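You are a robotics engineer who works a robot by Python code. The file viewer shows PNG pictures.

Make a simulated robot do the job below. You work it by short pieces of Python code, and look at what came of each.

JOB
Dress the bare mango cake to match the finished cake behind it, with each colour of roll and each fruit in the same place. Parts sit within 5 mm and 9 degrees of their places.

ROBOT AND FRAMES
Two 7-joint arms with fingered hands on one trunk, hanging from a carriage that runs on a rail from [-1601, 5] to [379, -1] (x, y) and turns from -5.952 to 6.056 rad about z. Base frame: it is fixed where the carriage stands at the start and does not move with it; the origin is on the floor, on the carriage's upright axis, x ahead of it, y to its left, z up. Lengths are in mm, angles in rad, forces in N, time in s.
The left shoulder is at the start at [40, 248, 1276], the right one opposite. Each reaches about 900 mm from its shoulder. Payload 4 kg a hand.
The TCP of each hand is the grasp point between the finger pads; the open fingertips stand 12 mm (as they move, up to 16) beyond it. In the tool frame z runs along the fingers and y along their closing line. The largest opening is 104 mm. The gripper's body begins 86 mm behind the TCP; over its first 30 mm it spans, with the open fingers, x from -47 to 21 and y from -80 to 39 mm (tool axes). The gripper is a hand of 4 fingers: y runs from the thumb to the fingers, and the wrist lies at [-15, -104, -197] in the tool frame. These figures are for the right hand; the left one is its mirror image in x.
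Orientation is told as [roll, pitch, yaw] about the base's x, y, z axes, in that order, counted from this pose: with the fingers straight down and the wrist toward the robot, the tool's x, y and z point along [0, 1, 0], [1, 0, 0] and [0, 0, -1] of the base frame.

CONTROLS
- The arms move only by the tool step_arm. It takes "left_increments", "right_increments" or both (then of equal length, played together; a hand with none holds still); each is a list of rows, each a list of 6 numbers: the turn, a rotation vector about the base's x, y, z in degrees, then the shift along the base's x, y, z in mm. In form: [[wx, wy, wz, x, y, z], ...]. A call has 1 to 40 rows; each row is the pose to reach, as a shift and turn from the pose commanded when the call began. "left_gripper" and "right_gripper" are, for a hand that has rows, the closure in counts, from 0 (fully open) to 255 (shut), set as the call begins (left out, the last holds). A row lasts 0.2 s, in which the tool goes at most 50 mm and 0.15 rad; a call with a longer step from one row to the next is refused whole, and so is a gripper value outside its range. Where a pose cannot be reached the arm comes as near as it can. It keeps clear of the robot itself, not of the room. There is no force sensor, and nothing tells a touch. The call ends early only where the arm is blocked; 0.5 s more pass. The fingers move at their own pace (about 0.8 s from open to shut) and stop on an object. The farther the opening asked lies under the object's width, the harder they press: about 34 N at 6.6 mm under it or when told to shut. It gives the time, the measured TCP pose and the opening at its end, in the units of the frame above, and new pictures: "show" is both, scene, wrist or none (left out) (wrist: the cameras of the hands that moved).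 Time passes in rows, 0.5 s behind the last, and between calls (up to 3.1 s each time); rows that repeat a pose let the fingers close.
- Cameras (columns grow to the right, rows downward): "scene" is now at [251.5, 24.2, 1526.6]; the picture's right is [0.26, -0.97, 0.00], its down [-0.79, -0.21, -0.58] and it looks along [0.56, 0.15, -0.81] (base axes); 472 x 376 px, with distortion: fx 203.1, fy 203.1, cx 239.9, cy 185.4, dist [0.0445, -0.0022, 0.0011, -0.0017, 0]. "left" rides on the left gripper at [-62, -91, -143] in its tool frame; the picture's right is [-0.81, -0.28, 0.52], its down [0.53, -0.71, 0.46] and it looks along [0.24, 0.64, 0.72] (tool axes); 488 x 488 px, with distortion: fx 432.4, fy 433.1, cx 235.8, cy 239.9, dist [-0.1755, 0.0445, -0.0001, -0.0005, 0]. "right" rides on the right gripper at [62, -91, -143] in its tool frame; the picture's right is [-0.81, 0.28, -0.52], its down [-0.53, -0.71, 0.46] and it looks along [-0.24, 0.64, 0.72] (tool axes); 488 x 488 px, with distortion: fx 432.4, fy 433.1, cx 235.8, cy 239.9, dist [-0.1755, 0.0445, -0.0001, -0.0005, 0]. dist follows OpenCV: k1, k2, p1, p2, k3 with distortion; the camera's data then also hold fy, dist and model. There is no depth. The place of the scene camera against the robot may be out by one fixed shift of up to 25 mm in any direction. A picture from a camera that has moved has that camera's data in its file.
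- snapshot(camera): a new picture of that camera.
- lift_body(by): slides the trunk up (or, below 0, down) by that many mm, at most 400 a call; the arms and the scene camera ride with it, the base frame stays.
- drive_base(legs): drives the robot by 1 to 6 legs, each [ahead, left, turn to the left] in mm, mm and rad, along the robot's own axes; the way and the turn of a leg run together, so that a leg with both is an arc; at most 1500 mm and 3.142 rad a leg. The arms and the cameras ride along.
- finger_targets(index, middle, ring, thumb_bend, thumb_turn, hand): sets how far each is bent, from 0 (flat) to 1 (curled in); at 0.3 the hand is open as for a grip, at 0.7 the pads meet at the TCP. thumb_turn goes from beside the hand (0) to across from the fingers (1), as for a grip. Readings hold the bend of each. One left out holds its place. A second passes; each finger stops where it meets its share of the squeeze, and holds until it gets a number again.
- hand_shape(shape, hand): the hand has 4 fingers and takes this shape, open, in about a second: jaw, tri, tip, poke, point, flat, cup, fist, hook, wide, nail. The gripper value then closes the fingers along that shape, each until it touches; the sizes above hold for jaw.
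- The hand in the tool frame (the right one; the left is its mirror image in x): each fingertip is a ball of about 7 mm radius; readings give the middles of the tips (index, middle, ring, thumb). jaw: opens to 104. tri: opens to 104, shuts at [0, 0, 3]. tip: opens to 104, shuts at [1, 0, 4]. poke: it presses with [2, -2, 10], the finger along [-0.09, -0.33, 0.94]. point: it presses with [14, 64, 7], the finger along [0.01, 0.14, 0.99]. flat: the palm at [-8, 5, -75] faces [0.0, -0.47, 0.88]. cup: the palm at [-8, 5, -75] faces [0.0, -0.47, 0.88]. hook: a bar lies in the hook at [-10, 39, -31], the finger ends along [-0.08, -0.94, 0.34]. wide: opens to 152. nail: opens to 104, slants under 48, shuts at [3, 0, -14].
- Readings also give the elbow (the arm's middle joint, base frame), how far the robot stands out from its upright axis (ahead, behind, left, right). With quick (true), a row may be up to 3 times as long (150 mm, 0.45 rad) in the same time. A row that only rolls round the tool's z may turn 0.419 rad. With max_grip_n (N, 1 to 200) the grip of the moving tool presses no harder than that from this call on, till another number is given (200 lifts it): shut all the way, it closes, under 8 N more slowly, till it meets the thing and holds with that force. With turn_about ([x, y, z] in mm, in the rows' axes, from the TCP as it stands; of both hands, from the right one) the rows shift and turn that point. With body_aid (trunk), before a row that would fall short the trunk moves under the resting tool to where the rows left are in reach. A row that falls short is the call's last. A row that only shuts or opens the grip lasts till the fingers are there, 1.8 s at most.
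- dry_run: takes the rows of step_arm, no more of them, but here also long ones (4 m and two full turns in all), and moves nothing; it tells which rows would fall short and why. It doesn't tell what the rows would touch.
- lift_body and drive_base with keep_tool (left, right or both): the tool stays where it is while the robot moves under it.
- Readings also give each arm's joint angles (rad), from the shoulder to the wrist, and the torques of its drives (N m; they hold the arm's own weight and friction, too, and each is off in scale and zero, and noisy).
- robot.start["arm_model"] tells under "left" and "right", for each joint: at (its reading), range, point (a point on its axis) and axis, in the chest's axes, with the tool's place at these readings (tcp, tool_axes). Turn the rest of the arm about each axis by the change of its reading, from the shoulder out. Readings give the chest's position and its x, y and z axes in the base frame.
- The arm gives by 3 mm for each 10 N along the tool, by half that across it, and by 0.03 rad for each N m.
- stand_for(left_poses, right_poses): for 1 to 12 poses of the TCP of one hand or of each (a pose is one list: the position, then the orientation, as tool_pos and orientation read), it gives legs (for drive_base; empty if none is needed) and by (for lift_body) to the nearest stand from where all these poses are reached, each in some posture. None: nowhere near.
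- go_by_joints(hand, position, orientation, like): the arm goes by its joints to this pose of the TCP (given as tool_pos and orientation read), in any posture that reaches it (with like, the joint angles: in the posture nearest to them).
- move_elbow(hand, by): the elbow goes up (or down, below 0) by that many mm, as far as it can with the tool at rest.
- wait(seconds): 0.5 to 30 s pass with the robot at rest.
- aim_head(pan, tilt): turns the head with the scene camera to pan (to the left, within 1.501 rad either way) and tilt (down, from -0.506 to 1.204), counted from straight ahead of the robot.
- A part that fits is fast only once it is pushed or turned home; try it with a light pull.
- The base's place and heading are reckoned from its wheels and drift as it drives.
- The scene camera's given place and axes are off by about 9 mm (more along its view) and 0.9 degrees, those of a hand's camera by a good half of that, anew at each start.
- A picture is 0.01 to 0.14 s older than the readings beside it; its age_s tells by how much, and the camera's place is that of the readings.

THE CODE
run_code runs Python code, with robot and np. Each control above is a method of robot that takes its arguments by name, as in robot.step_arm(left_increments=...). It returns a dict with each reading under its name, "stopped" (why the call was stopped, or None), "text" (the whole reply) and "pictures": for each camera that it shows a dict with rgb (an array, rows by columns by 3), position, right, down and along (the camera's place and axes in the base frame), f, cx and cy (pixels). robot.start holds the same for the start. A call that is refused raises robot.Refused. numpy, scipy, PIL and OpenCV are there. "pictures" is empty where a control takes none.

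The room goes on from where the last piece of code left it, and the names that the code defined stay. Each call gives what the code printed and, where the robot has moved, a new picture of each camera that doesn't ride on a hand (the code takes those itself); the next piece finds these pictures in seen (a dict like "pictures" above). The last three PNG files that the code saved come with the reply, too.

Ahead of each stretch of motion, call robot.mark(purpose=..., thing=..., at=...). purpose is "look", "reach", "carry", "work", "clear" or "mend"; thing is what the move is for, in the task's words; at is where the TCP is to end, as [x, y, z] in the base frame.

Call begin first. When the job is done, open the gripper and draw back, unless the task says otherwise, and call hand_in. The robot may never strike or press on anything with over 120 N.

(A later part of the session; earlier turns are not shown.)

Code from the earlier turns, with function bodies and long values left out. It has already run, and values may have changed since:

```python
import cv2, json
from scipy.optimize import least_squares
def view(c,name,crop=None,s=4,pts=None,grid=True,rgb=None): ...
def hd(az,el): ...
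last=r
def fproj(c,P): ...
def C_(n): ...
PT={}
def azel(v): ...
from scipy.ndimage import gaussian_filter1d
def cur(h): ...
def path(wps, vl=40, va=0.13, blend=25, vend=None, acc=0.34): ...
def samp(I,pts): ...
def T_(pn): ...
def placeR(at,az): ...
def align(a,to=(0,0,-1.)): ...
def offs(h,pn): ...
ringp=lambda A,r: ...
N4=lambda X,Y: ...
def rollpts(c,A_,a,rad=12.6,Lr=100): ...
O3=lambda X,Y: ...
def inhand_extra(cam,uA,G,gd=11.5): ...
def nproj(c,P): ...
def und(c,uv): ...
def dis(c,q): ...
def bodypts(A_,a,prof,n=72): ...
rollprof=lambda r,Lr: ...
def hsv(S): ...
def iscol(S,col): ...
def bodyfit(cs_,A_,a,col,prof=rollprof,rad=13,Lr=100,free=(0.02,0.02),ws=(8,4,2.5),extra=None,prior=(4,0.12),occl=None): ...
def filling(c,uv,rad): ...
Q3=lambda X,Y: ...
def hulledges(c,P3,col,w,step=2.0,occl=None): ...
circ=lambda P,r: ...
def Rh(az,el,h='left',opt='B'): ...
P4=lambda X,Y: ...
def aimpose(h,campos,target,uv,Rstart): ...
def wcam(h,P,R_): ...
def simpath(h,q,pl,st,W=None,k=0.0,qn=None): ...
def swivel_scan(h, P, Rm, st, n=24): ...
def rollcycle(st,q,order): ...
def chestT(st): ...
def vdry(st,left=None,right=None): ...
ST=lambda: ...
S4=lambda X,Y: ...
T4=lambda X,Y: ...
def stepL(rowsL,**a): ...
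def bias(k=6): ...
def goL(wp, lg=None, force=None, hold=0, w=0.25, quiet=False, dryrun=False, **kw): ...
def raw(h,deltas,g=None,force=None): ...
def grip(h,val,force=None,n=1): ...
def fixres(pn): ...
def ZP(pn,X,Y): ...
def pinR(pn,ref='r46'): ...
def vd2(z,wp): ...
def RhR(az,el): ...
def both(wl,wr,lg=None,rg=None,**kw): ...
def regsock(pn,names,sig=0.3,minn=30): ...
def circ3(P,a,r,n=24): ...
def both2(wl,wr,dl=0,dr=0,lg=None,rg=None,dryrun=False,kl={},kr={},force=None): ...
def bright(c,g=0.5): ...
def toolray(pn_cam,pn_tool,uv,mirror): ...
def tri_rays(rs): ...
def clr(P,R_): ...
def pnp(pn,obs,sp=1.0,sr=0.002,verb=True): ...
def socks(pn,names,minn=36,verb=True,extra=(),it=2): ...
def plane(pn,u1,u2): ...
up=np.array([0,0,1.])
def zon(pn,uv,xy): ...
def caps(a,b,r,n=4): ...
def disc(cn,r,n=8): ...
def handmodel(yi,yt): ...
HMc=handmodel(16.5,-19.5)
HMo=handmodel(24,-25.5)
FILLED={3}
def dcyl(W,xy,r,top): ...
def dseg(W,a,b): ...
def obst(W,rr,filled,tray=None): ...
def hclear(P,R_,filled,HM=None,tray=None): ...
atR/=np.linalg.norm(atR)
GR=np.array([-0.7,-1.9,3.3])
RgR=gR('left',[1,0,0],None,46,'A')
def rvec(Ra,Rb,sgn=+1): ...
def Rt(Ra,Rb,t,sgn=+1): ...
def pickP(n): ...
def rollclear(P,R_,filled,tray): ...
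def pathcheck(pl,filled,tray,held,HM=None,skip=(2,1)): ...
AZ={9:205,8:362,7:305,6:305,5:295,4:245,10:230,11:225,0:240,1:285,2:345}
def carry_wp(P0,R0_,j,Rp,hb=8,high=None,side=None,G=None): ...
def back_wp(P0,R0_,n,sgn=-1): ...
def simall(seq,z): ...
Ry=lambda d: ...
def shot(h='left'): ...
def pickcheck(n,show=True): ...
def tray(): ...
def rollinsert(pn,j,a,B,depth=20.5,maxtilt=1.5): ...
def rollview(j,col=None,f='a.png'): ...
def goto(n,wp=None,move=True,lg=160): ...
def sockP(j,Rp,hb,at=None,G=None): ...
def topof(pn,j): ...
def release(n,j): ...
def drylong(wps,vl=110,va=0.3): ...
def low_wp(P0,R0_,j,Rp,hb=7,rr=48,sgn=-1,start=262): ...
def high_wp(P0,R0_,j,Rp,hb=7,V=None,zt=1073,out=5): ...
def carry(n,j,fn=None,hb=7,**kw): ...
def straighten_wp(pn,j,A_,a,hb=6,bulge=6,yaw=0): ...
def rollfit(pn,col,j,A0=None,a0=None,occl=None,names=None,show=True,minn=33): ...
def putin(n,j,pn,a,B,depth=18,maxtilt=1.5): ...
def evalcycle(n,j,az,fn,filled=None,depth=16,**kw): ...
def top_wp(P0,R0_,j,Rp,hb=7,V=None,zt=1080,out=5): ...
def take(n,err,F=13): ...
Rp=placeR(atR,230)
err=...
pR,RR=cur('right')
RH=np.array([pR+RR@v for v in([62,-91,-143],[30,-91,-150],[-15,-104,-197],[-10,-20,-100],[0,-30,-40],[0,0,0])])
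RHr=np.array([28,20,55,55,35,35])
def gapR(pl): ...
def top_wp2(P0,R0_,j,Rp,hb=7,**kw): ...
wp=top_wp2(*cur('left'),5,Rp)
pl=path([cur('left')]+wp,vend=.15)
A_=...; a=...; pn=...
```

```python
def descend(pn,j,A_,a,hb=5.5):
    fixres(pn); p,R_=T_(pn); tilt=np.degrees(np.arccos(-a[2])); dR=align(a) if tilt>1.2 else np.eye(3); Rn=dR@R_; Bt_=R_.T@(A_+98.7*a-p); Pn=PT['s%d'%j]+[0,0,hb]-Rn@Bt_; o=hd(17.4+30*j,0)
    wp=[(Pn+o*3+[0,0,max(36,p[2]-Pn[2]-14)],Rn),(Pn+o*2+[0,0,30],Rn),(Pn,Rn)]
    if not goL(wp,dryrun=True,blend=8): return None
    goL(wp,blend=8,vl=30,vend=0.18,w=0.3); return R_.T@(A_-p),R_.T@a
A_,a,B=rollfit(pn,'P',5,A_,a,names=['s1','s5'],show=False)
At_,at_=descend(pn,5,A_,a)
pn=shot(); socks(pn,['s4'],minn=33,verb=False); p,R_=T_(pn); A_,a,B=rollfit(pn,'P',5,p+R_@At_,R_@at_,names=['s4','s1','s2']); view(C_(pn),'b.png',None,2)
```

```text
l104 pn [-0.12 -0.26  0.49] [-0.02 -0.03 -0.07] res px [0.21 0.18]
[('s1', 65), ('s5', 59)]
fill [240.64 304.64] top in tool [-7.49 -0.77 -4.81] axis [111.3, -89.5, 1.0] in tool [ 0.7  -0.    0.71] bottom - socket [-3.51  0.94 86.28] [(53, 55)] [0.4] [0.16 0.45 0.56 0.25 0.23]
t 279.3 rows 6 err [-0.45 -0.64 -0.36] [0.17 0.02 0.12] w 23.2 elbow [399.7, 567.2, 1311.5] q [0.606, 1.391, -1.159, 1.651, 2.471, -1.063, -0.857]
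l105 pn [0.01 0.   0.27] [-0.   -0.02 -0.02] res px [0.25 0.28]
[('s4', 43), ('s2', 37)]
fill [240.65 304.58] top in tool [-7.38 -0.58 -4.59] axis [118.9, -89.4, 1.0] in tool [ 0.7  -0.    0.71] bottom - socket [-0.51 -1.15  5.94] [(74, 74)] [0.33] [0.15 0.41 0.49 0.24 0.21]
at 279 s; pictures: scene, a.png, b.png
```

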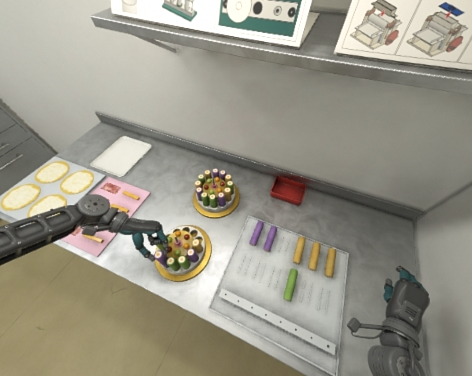

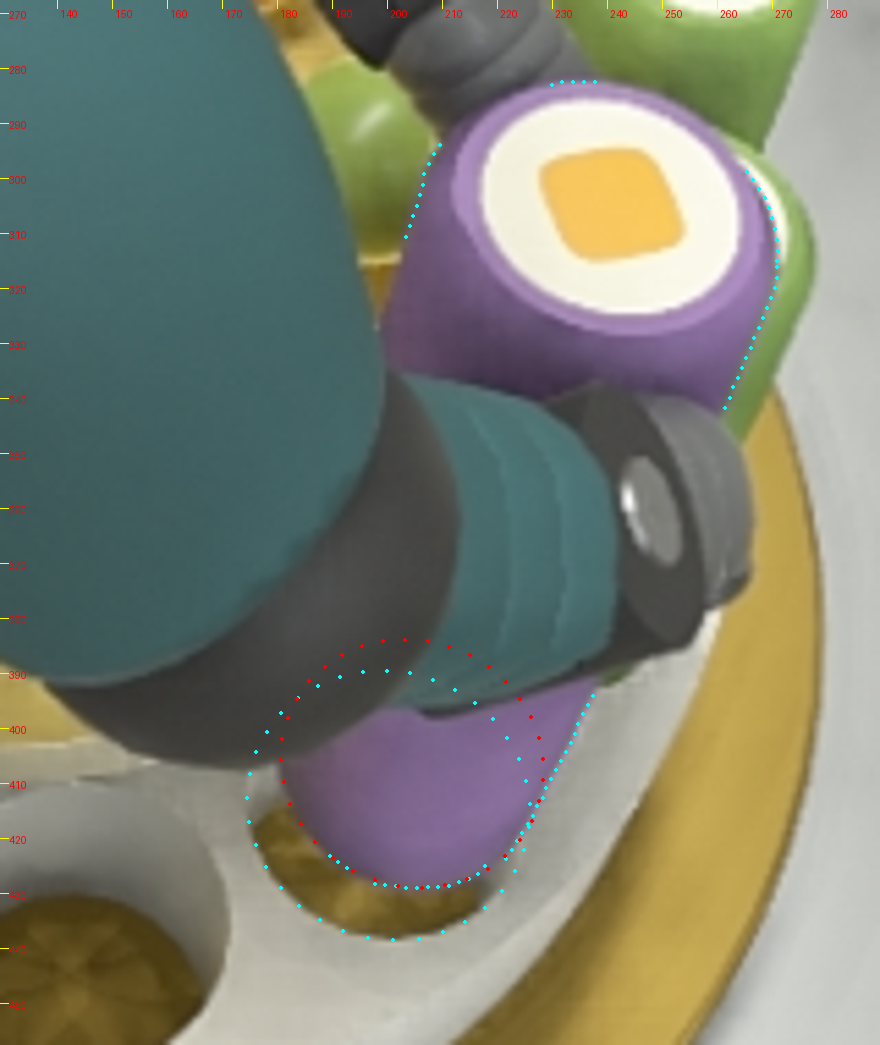

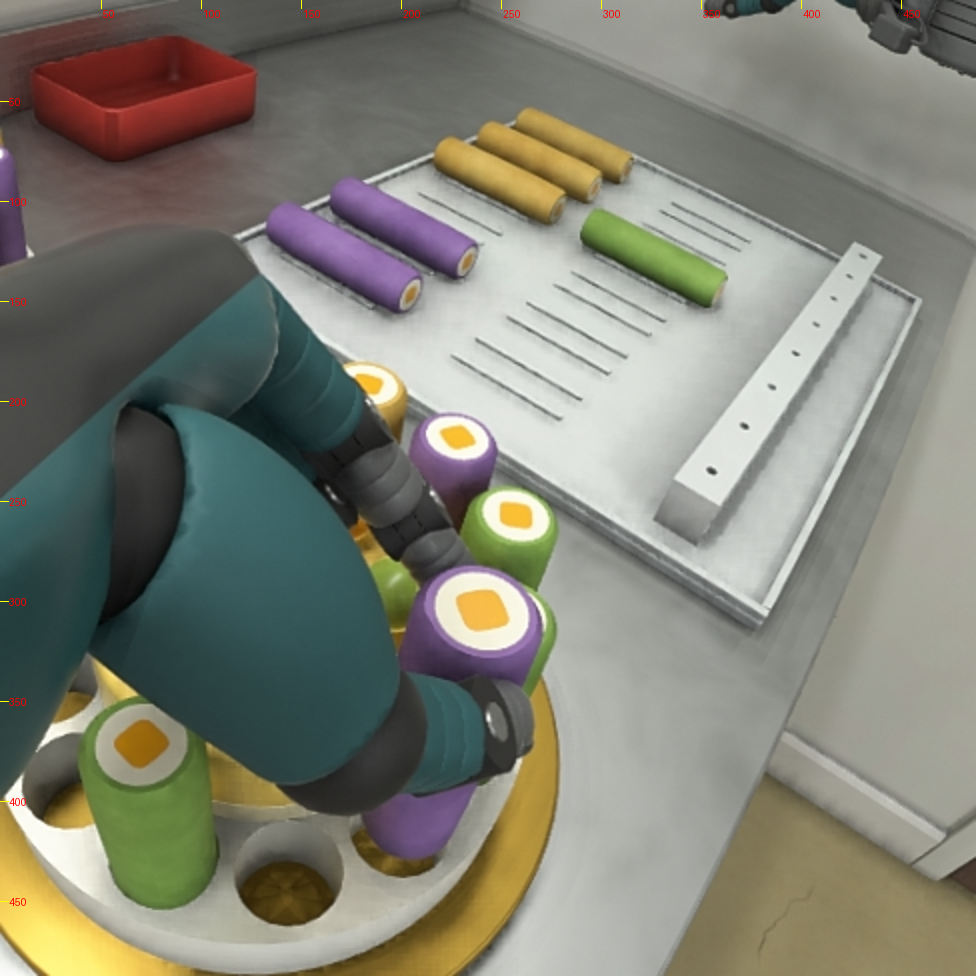

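```python
def bestdepth(pn,j,B,need=4.5):
    p,R_=T_(pn); D=B-PT['s%d'%j]
    for dp in(19,18,17,16,15,14,13,12):
        cl_=hclear(p-D-[0,0,dp],R_,FILLED)
        if cl_[0]>=need: break
    print('depth',dp,cl_); return dp
putin('P6',5,pn,a,B,depth=bestdepth(pn,5,B))
```

```text
depth 13 (np.float64(4.623050230345722), 's6')
t 280.8 moved [ -0.3   2.2 -18.5] asked [  0.51   1.15 -18.94] w 23.2
t 282.1 w 35.9 [[-0.2, 24.3, 4.0], [9.0, -4.2, -48.8], [24.7, -7.2, -56.7], [-0.3, -25.3, 3.0]]
l107 seated top (array([230.48, 328.21]), array([  1.59,   0.54, 972.7 ]))
at 282 s; pictures: scene, b.png, c.png
```

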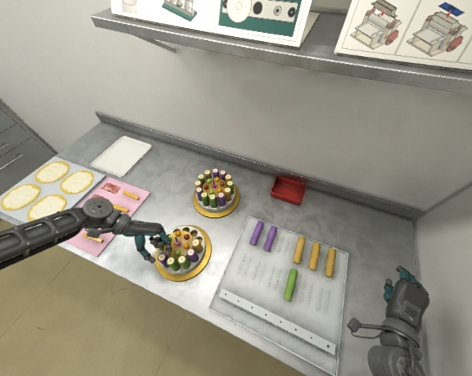

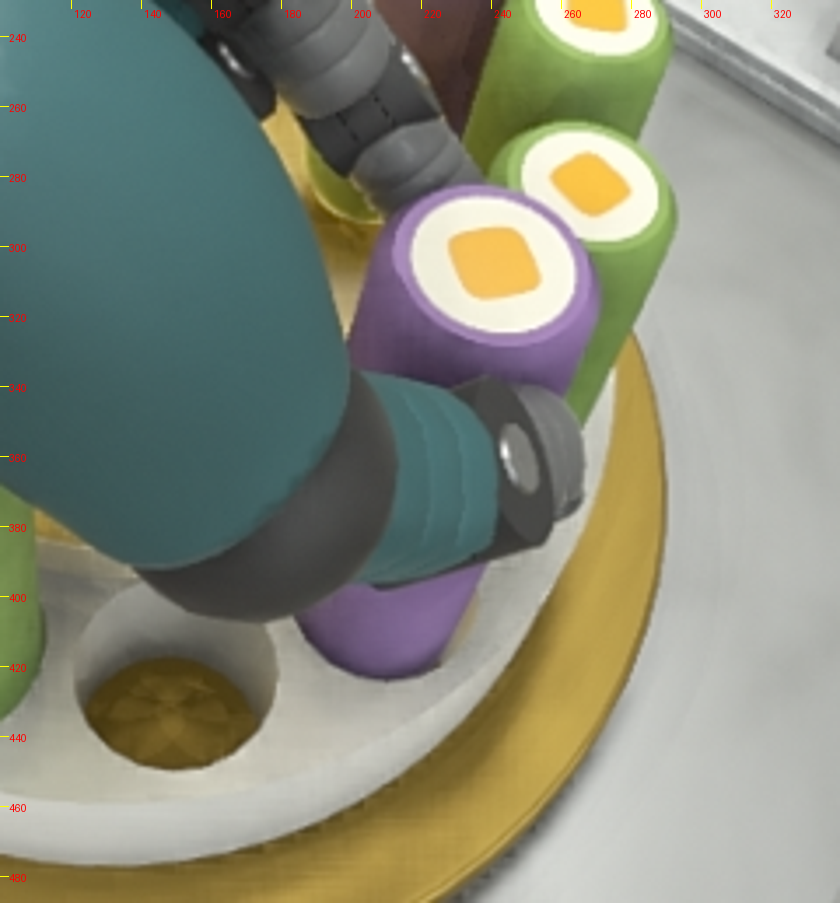

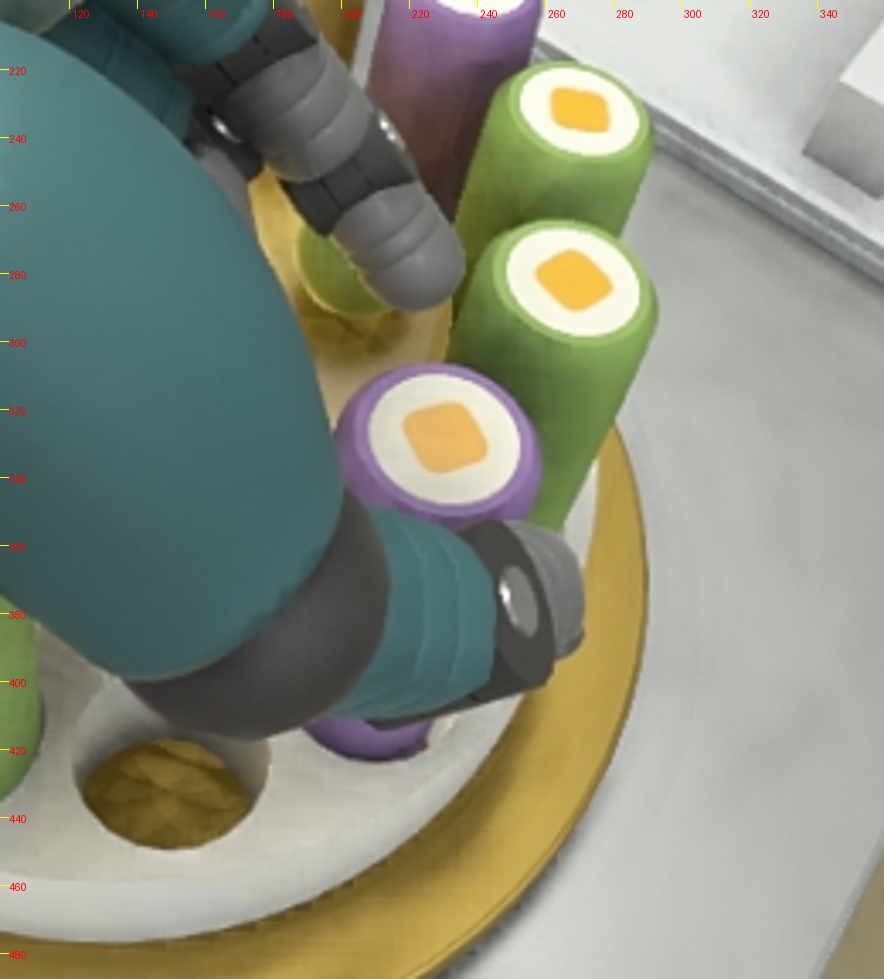

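```python
import itertools,functools
@functools.lru_cache(None)
def bestaz(j,f):
    for az in range(200,385,5):
        Rp=placeR(atR,az); c_=hclear(sockP(j,Rp,-14),Rp,f)[0]
        if c_>=5.5: return az,round(c_,1)
    return 999,0
res=[]
for perm in itertools.permutations([2,1,0,11,10]):
    f=frozenset(FILLED|{4}); o=[]
    for j in perm: o.append((j,)+bestaz(j,f)); f=f|{j}
    res.append((sum(x[1] for x in o),o))
for r in sorted(res)[:6]: print(r)
def back_wp(P0,R0_,n,sgn=-1):
    Pg=pickP(n); A_=Pg+[-14,0,42]; far=P0[1]>340; U=P0*[1,1,0]+[0,0,1052 if far else 1020]; M=(U+A_)/2; M[2]=1035 if far else 1020
    L=[0,45,0] if Pg[1]<-120 else [0,0,0]
    return [(U,R0_),(U*0.75+0.25*A_*[1,1,0]+[0,0,0.25*U[2]+8],Rt(R0_,RgR,0.25,sgn)),(M,Rt(R0_,RgR,0.6,sgn)),(A_+[-12,0,32]+L,Rt(R0_,RgR,0.97,sgn)),(A_,RgR),(Pg,RgR)]
for n in('Y4','Y5','Y6'):
    w1=back_wp(*cur('left'),n); pl=path([cur('left')]+w1,vend=0.12,va=0.14,vl=45); print(n,[('%.0f%s'%hclear(P,R_,FILLED,HMo)) for P,R_ in pl[:9]],round(gapR(pl)))
    Rp=placeR(atR,215)
    for fn in(top_wp,top_wp2):
        wp=fn(pickP(n),RgR,4,Rp); pl=path([(pickP(n),RgR)]+wp,vend=.15); print('  ',len(pl),pathcheck(pl,FILLED,[t for t in tray() if t!=n],True,skip=(1,0)),round(gapR(pl)),drylong([w1,wp,[(sockP(4,Rp,-14),Rp)]])[:150])
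```

```text
(1140, [(2, 200, np.float64(13.5)), (10, 200, np.float64(10.2)), (11, 200, np.float64(6.4)), (0, 230, np.float64(6.4)), (1, 310, np.float64(6.3))])
(1140, [(10, 200, np.float64(10.2)), (2, 200, np.float64(13.5)), (11, 200, np.float64(6.4)), (0, 230, np.float64(6.4)), (1, 310, np.float64(6.3))])
(1140, [(10, 200, np.float64(10.2)), (11, 200, np.float64(6.4)), (0, 230, np.float64(6.4)), (2, 200, np.float64(13.5)), (1, 310, np.float64(6.3))])
(1140, [(10, 200, np.float64(10.2)), (11, 200, np.float64(6.4)), (2, 200, np.float64(13.5)), (0, 230, np.float64(6.4)), (1, 310, np.float64(6.3))])
(1160, [(0, 200, np.float64(25.1)), (2, 200, np.float64(13.5)), (1, 310, np.float64(6.3)), (10, 200, np.float64(10.2)), (11, 250, np.float64(6.3))])
(1160, [(0, 200, np.float64(25.1)), (2, 200, np.float64(13.5)), (10, 200, np.float64(10.2)), (1, 310, np.float64(6.3)), (11, 250, np.float64(6.3))])
Y4 ['15s5', '31candle', '37candle', '41candle', '55candle', '65candle', '67s8', '71s8', '82s8'] 78
   20 [(np.float64(32.0), 'G4', 'hand'), (np.float64(14.7), 's7', 'roll')] 91 ok
   21 [(np.float64(24.7), 'G4', 'hand'), (np.float64(14.7), 's7', 'roll')] 97 ok
Y5 ['15s5', '32candle', '35candle', '42candle', '64candle', '72s8', '75s8', '87s8', '103s8'] 25
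   21 [(np.float64(23.2), 'Y4', 'hand'), (np.float64(14.7), 's7', 'roll')] 43 ok
   21 [(np.float64(10.4), 'Y4', 'hand'), (np.float64(7.6), 'Y4', 'roll')] 53 ok
Y6 ['15s5', '31candle', '35candle', '41candle', '64candle', '76s8', '83s8', '97s8', '114s8'] -6
   22 [(np.float64(22.0), 'Y5', 'hand'), (np.float64(14.7), 's7', 'roll')] 10 ok
   21 [(np.float64(10.4), 'Y5', 'hand'), (np.float64(8.5), 'Y5', 'roll')] 19 ok
at 282 s; pictures: scene
```

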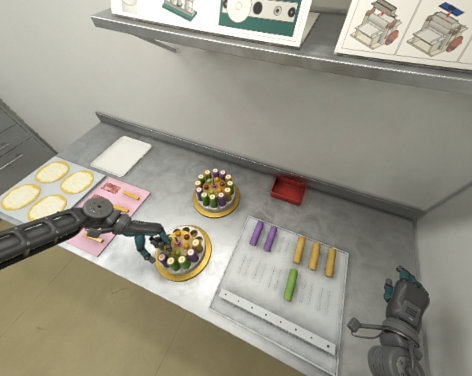

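```python
AZ.update({4:215,2:205,10:215,11:215,0:240,1:315})
if goto('Y4',lg=None):
    err=pickcheck('Y4')
    if np.abs(err).max()<3 and take('Y4',err) and carry('Y4',4,top_wp):
        pn=shot(); A_,a,B=rollfit(pn,'Y',4,names=['s0','s1','s2','s4'],show=False); c=C_(pn); view(c,'b.png',None,2,pts=fproj(c,np.vstack([circ3(B-3.5*a,a,13.45),circ3(PT['s4'],up,14.85)])))
```

```text
Y4 21 [(np.float64(5.4), 'table', 'hand')] True [ 0.67  0.32 -1.41  1.5   0.26 -0.47 -0.45]
t 286.7 rows 21 err [ 1.88 -2.1  -1.88] [-0.06  0.34  0.05] w 36.1 elbow [570.1, 346.2, 1125.9] q [0.668, 0.318, -1.408, 1.499, 0.278, -0.475, -0.461]
l108 filling px [244.31 304.72] pred [243.84 306.63] pinch - wanted [ 1.96 -1.54 -0.92] by reading [ 1.5  -2.08 -1.14]
t 288.1 w 24.9 [[0.9, 16.2, 3.1], [8.4, -4.4, -52.5], [24.8, -7.0, -60.1], [-0.7, -18.3, 2.3]]
fill [244.47 304.98]
20 [(np.float64(31.8), 'G4', 'hand'), (np.float64(14.7), 's7', 'roll')]
t 292.4 rows 20 err [0.69 0.32 0.1 ] [ 0.04 -0.06 -0.19] w 25.1 elbow [421.7, 562.0, 1307.8] q [0.716, 1.314, -0.988, 1.532, 2.34, -1.485, -0.796]
l110 pn [-0.07 -0.24  0.39] [-0.03 -0.02 -0.08] res px [0.25 0.13 0.08 0.18]
[('s0', 43), ('s1', 68), ('s2', 58), ('s4', 53)]
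fill [245.14 304.95] top in tool [-8.74 -1.32 -3.76] axis [20.1, -89.4, 1.0] in tool [0.71 0.01 0.71] bottom - socket [-1.06  3.64 86.84] [(69, 75)] [0.35] [0.07 0.43 0.51 0.19 0.25]
at 292 s; pictures: scene, a.png, b.png
```

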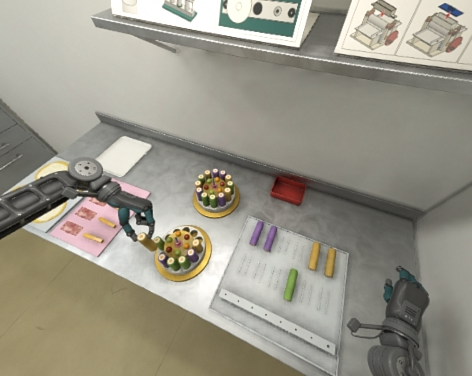

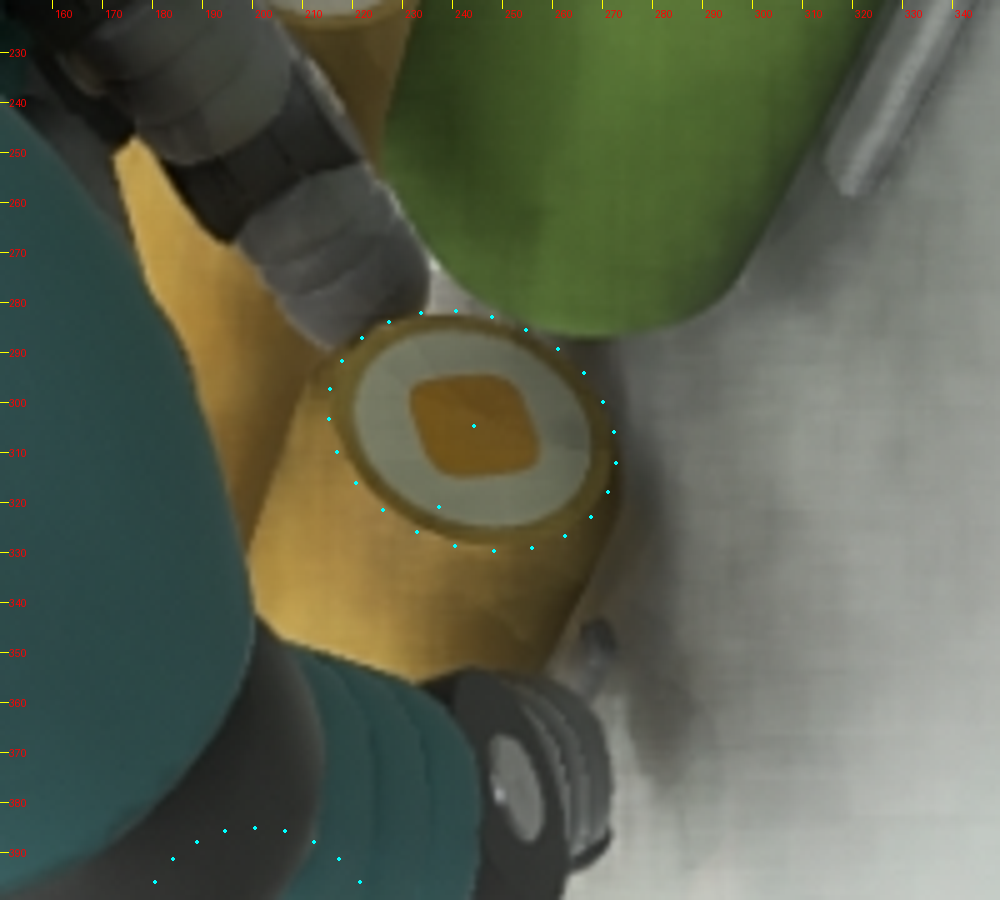

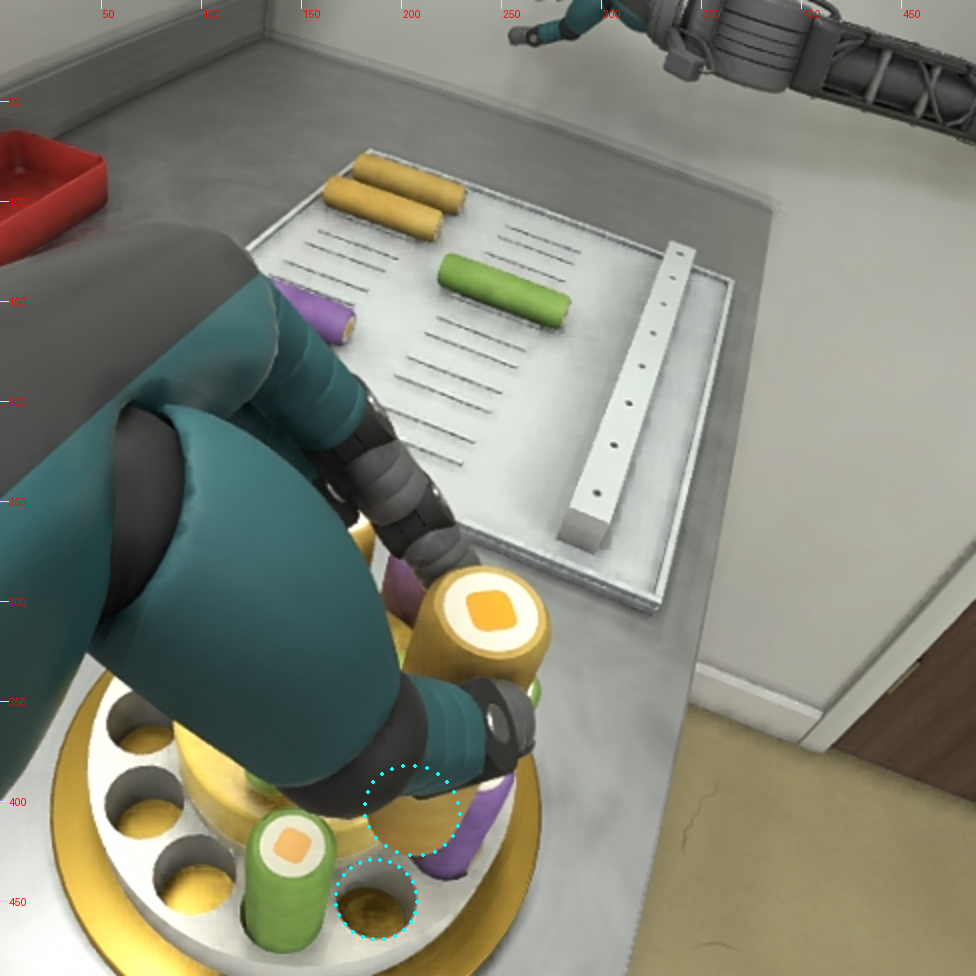

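```python
At_,at_=descend(pn,4,A_,a)
pn=shot(); socks(pn,['s1','s2'],minn=33,verb=False); p,R_=T_(pn); A_,a,B=rollfit(pn,'Y',4,p+R_@At_,R_@at_,names=['s0','s1','s2']); view(C_(pn),'b.png',None,2)
```

```text
t 293.9 rows 6 err [-0.68  0.13 -0.72] [0.11 0.06 0.11] w 25.1 elbow [443.0, 552.8, 1275.6] q [0.677, 1.203, -1.077, 1.389, 2.299, -1.424, -0.925]
l111 pn [ 0.2  -0.21  0.19] [-0.02 -0.02 -0.01] res px [0.17 0.05]
[('s1', 46), ('s2', 58)]
fill [245.7  304.07] top in tool [-9.82 -1.99 -4.83] axis [80.9, -86.5, 1.0] in tool [ 0.73 -0.03  0.68] bottom - socket [-0.21  5.9   7.74] [(85, 91)] [0.51] [0.06 0.45 0.51 0.17 0.29]
at 294 s; pictures: scene, a.png, b.png
```

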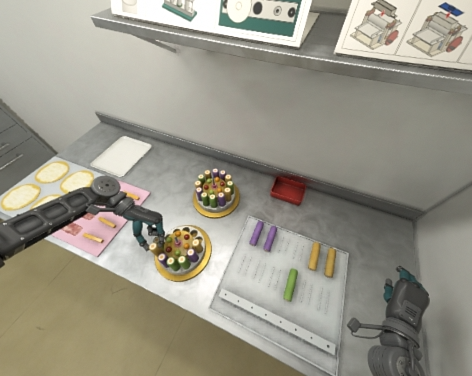

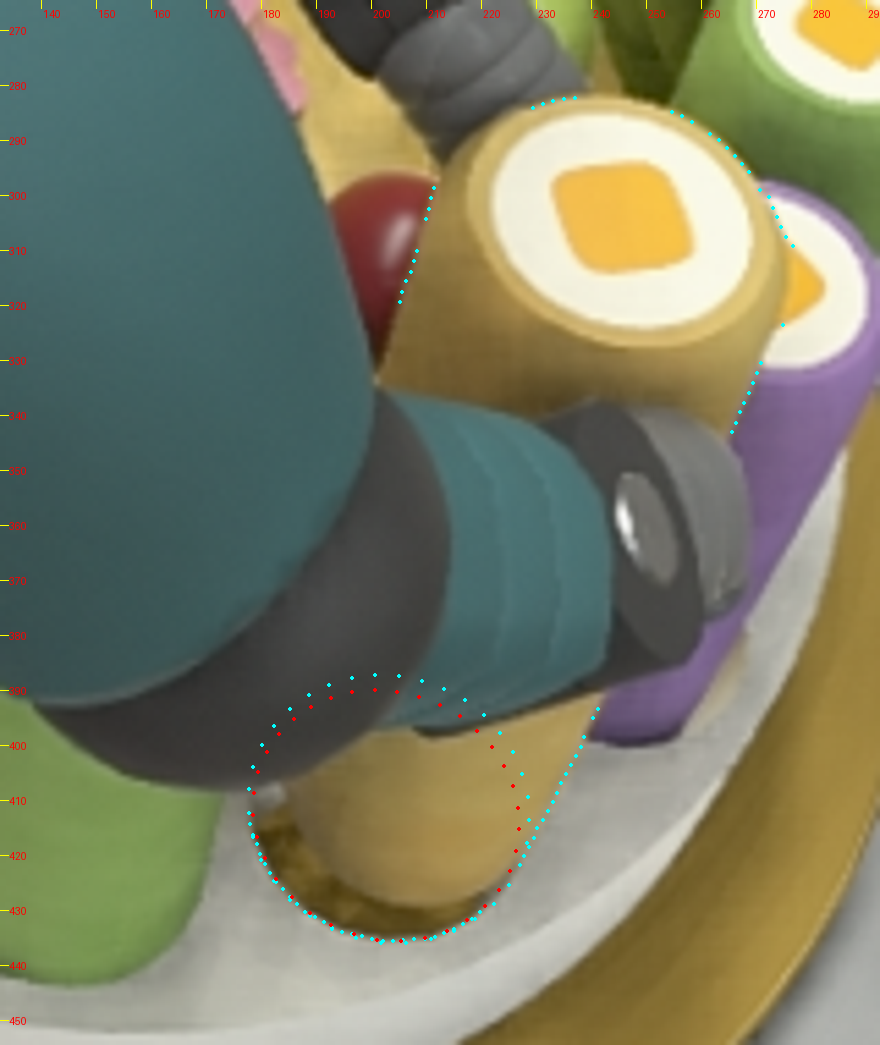

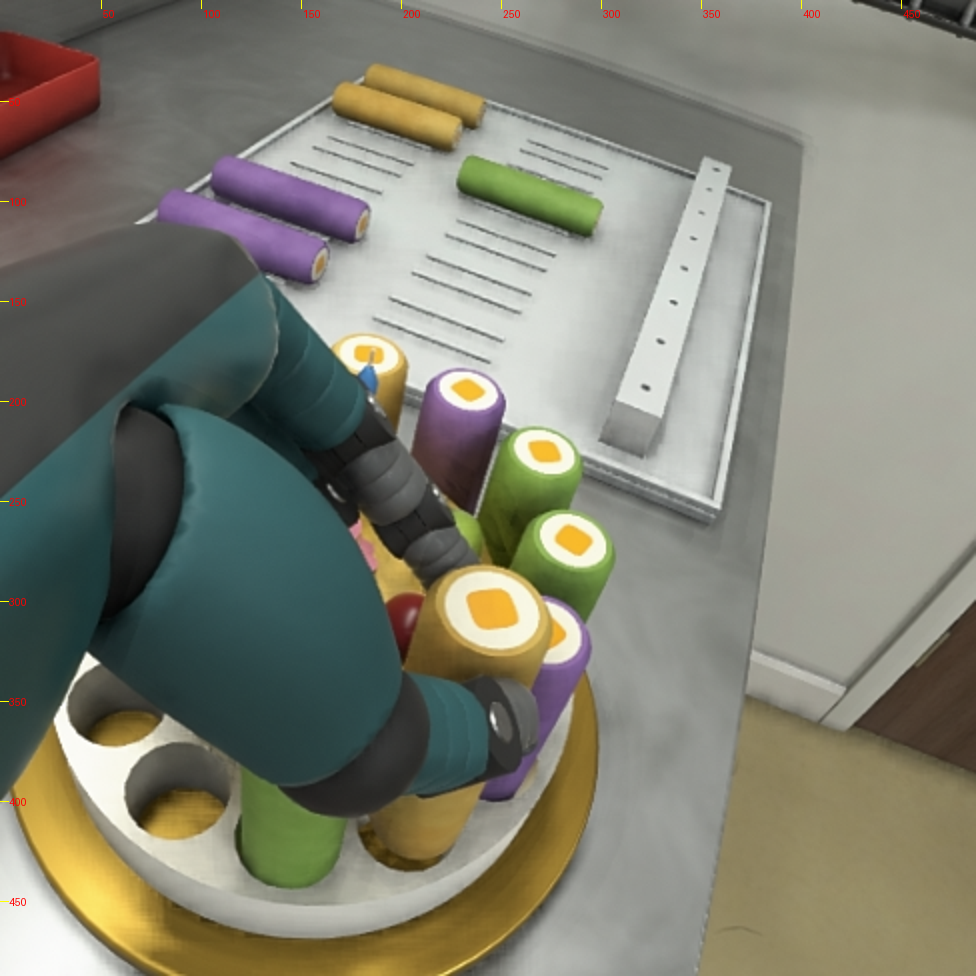

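```python
def footfit(pn,j,A0,a0,col,vmin=405):
    c=C_(pn); p,R_=T_(pn); uA=filling(c,(243,304),18); A_,a=A0,a0
    # side edges by colour, away from the socket; foot edges by brightness near the predicted outline
    P3=bodypts(A_,a,rollprof(13.45,98.7)); E1,N1=hulledges(c,P3,col,3,occl=lambda e:e[1]>vmin)
    q=nproj(c,P3); Hh=cv2.convexHull(q.astype(np.float32)).reshape(-1,2).astype(float); Hh=np.vstack([Hh,Hh[:1]]); s=np.r_[0,np.cumsum(np.hypot(*np.diff(Hh,axis=0).T))]
    f=lambda x:np.c_[np.interp(x%s[-1],s,Hh[:,0]),np.interp(x%s[-1],s,Hh[:,1])]; ss=np.arange(0,s[-1],2.); pq=f(ss); tg=f(ss+1)-f(ss-1); nq=np.c_[tg[:,1],-tg[:,0]]; nq/=np.linalg.norm(nq,axis=1,keepdims=True); nq*=np.sign(((pq-q.mean(0))*nq).sum(1))[:,None]
    pp=dis(c,pq); k=pp[:,1]>vmin+3; pp=pp[k]; nq=nq[k]; I=np.asarray(c['rgb'],float)/255; t=np.arange(-5,5.01,0.25); S=samp(I,pp[:,None]+t[None,:,None]*nq[:,None])
    G=np.linalg.norm(gaussian_filter1d(S,2.5,axis=1,order=1,mode='nearest'),axis=2)*(np.abs(t)<=3); kk=G.argmax(1); ok=(G.max(1)>0.008)&(np.abs(t[kk])<2.9); E2=(pp+t[kk][:,None]*nq)[ok]; N2=nq[ok]
    E=np.vstack([E1,E2]); N=np.vstack([N1,N2]); Q=und(c,E); e1=np.cross(a0,[0.3,0.5,0.81]); e1/=np.linalg.norm(e1); e2=np.cross(a0,e1); ex=inhand_extra(c,uA,p+R_@GR)
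    def un(x): aa=a0+x[3]*e1+x[4]*e2; return A0+x[:3],aa/np.linalg.norm(aa)
    er=lambda x:(nproj(c,bodypts(*un(x),rollprof(13.45,98.7)))@N.T).max(0)-(N*Q).sum(1)
    r=least_squares(lambda x:np.r_[er(x)/0.8,ex(*un(x)),x[:3]/2,x[3:]/0.05],np.zeros(5),x_scale=[1,1,1,.01,.01],loss='soft_l1'); A_,a=un(r.x); B=A_+98.7*a
    print('foot edges',len(E2),'rms',np.sqrt(np.mean(er(r.x)**2)).round(2),'top in tool',R_.T@(A_-p),azel(a),'bottom - socket',B-PT['s%d'%j],'prior',A0+98.7*a0-PT['s%d'%j])
    view(c,'a.png',(160,380,260,450),9,pts=np.vstack([E,fproj(c,circ3(PT['s%d'%j],up,14.85,20))]),rgb=bright(c,0.8)); return A_,a,B
A_,a,B=footfit(pn,4,p+R_@At_,R_@at_,'Y')
```

```text
foot edges 31 rms 0.87 top in tool [-9.22 -1.63 -4.15] [89.6, -89.3, 1.0] bottom - socket [-1.    0.75  6.65] prior [ 0.13 -0.08  6.03]
at 294 s; pictures: a.png
```

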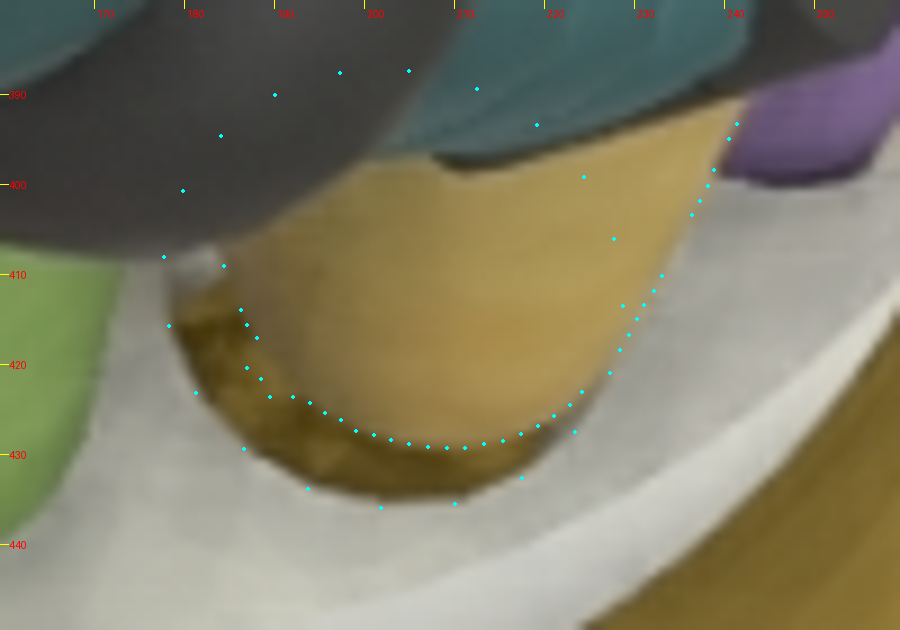

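```python
B=B+[0.2,0,-0.2]
putin('Y4',4,pn,a,B,depth=bestdepth(pn,4,B,5))
```

```text
depth 14 (np.float64(5.080703620924925), 's3')
t 295.5 moved [  2.1  -1.5 -21.3] asked [  0.8   -0.75 -20.45] w 25.1
t 296.8 w 35.9 [[0.1, 23.6, 4.0], [8.7, -3.3, -48.6], [24.6, -5.6, -58.6], [0.5, -24.9, 2.1]]
l113 seated top (array([235.24, 327.68]), array([  1.2 ,   0.05, 974.15]))
at 297 s; pictures: scene, b.png, c.png
```

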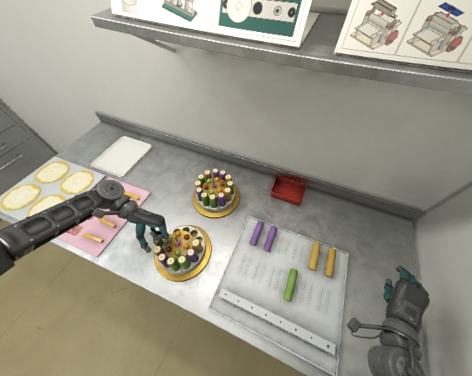

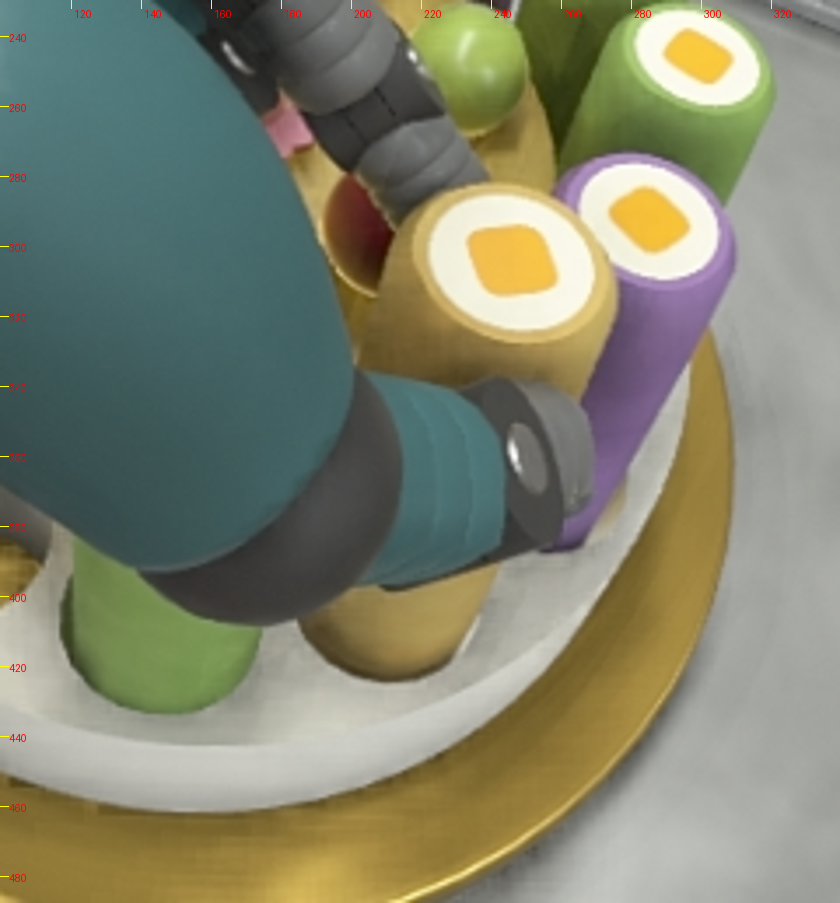

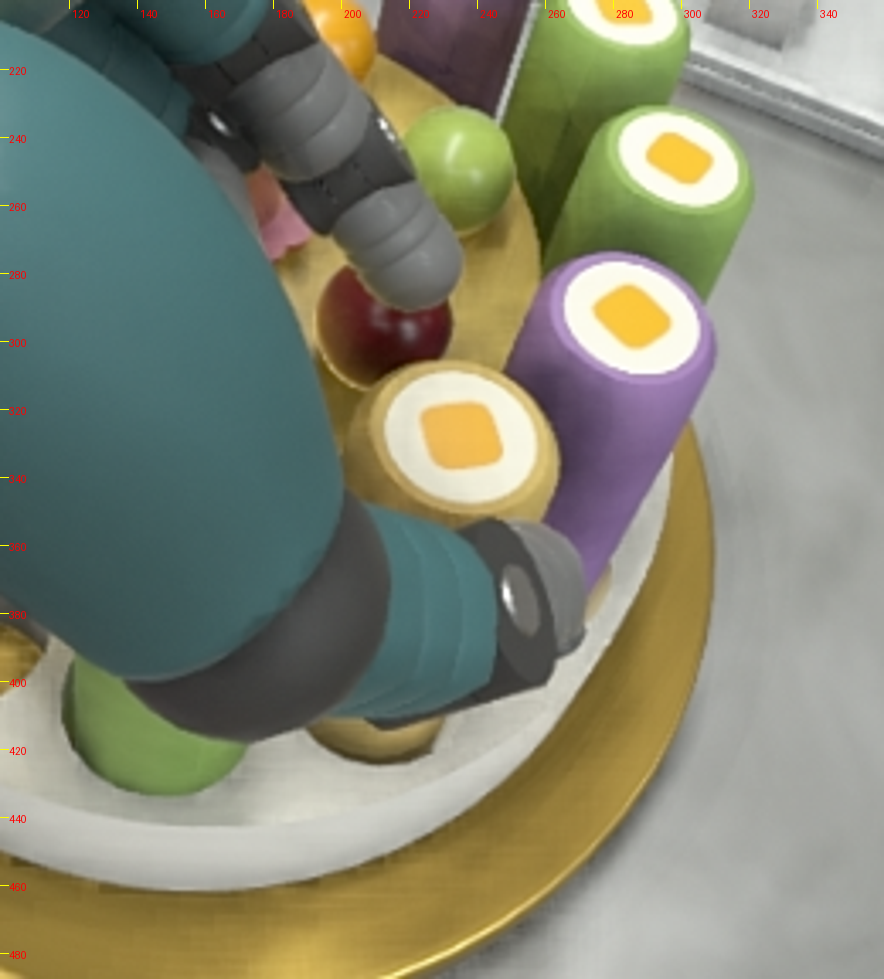

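```python
def precheck(n,j,fn=top_wp,w1=None):
    w1=w1 or back_wp(*cur('left'),n); pl1=path([cur('left')]+w1,vend=0.12,va=0.14,vl=45); Rp=placeR(atR,AZ[j]); wp=fn(pickP(n),RgR,j,Rp); pl=path([(pickP(n),RgR)]+wp,vend=.15)
    h1=min(hclear(P,R_,FILLED,HMo) for P,R_ in pl1[1:-3]); pc=pathcheck(pl,FILLED,[t for t in tray() if t!=n],True,skip=(1,0)); d=drylong([w1,wp,[(sockP(j,Rp,-15),Rp)]]); g=min(gapR(pl1),gapR(pl))
    s=simpath('left',last['left_joint angles'],pl1+pl+[(sockP(j,Rp,-15),Rp)],ST())
    print(n,j,'back %.0f %s'%h1,[(float(x[0]),x[1]) for x in pc],'right gap %.0f'%g,d[:150],np.round(s[-1][0],2)); return h1[0]>12 and min(x[0] for x in pc)>4 and g>8 and d=='ok'
def fetch(n,j,names,fn=top_wp,w1=None):
    global pn,A_,a,B,err
    if precheck(n,j,fn,w1) and goto(n,w1,lg=None):
        err=pickcheck(n)
        if np.abs(err).max()<3.2 and take(n,err) and carry(n,j,fn):
            pn=shot(); A_,a,B=rollfit(pn,n[0],j,names=names,show=False); c=C_(pn); view(c,'b.png',None,2,pts=fproj(c,np.vstack([circ3(B-3.5*a,a,13.45),circ3(PT['s%d'%j],up,14.85)])))
fetch('Y5',2,['s0','s1','s2','s11'])
```

```text
Y5 2 back 34 candle [(35.9, 'G4'), (23.0, 's3')] right gap 25 ok [ 0.85  0.84 -1.04  0.87  2.07 -1.74 -1.08]
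Y5 21 [(np.float64(5.4), 'table', 'hand')] True [ 0.66  0.16 -1.41  1.39  0.21 -0.51 -0.43]
t 301.4 rows 21 err [-0.32  1.6   1.02] [ 0.06 -0.12 -0.18] w 36.2 elbow [572.1, 300.2, 1120.6] q [0.653, 0.176, -1.405, 1.403, 0.208, -0.51, -0.433]
l114 filling px [244.51 301.31] pred [245.92 303.03] pinch - wanted [-0.53  1.76  0.91] by reading [-0.81  1.07  1.37]
t 302.8 w 23.4 [[-1.3, 17.0, 4.2], [9.7, -4.2, -50.9], [24.9, -7.3, -60.0], [-0.1, -19.0, 3.1]]
fill [245.43 302.28]
21 [(np.float64(36.0), 'G4', 'hand'), (np.float64(24.7), 's3', 'roll')]
t 307.6 rows 21 err [-0.93 -0.45  0.7 ] [-0.02 -0.22 -0.04] w 22.6 elbow [514.7, 525.2, 1275.0] q [0.922, 0.991, -1.0, 1.114, 2.155, -1.794, -0.89]
l116 pn [ 0.95 -0.83  0.28] [-0.07 -0.07  0.02] res px [0.25 0.07]
[('s1', 41), ('s2', 54)]
fill [244.43 301.46] top in tool [-9.32 -0.31 -4.56] axis [67.9, -88.8, 1.0] in tool [ 0.71 -0.01  0.7 ] bottom - socket [ 3.39  3.85 88.15] [(58, 72)] [0.44] [0.11 0.47 0.54 0.19 0.31]
at 308 s; pictures: scene, a.png, b.png
```

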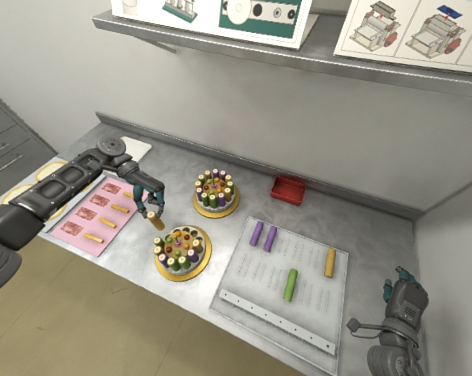

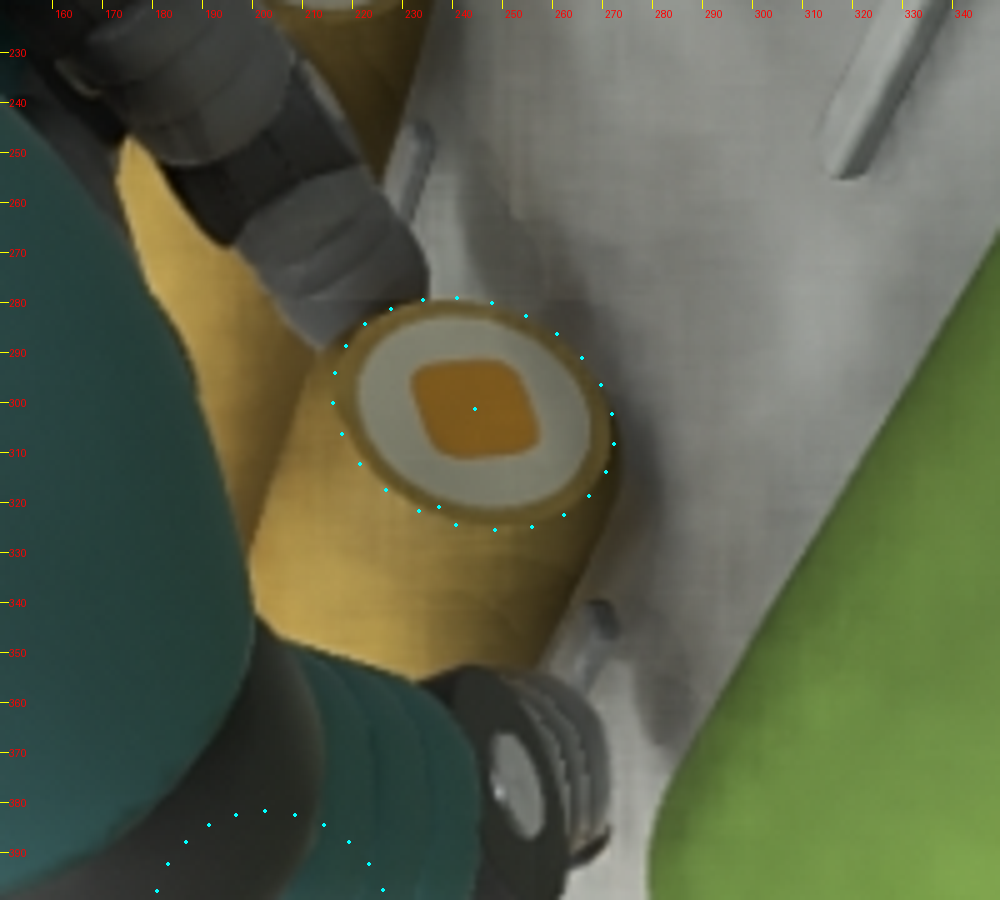

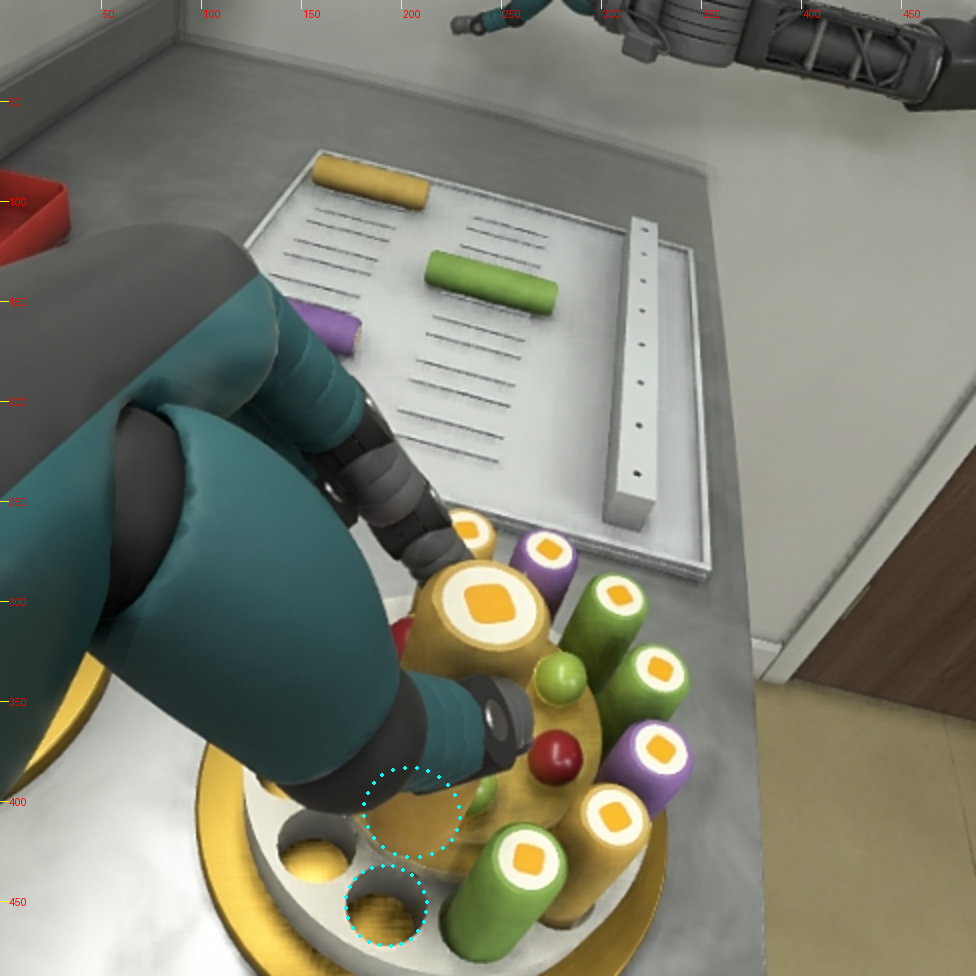

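```python
p,R_=T_(pn); a=(a+R_@atR); a/=np.linalg.norm(a)
At_,at_=descend(pn,2,A_,a)
pn=shot(); socks(pn,['s1','s0','s2'],minn=33); p,R_=T_(pn); view(C_(pn),'b.png',None,2); A_,a,B=footfit(pn,2,p+R_@At_,R_@at_,'Y')
```

```text
t 309.2 rows 6 err [-0.22  0.1  -0.36] [ 0.12 -0.03  0.01] w 22.6 elbow [528.7, 505.2, 1237.1] q [0.841, 0.883, -1.016, 0.942, 2.082, -1.745, -1.044]
[]
foot edges 32 rms 0.44 top in tool [-9.09 -0.06 -4.03] [65.3, -88.7, 1.0] bottom - socket [-0.16  0.12  6.11] prior [-0.42 -0.69  6.64]
at 309 s; pictures: scene, b.png, a.png
```

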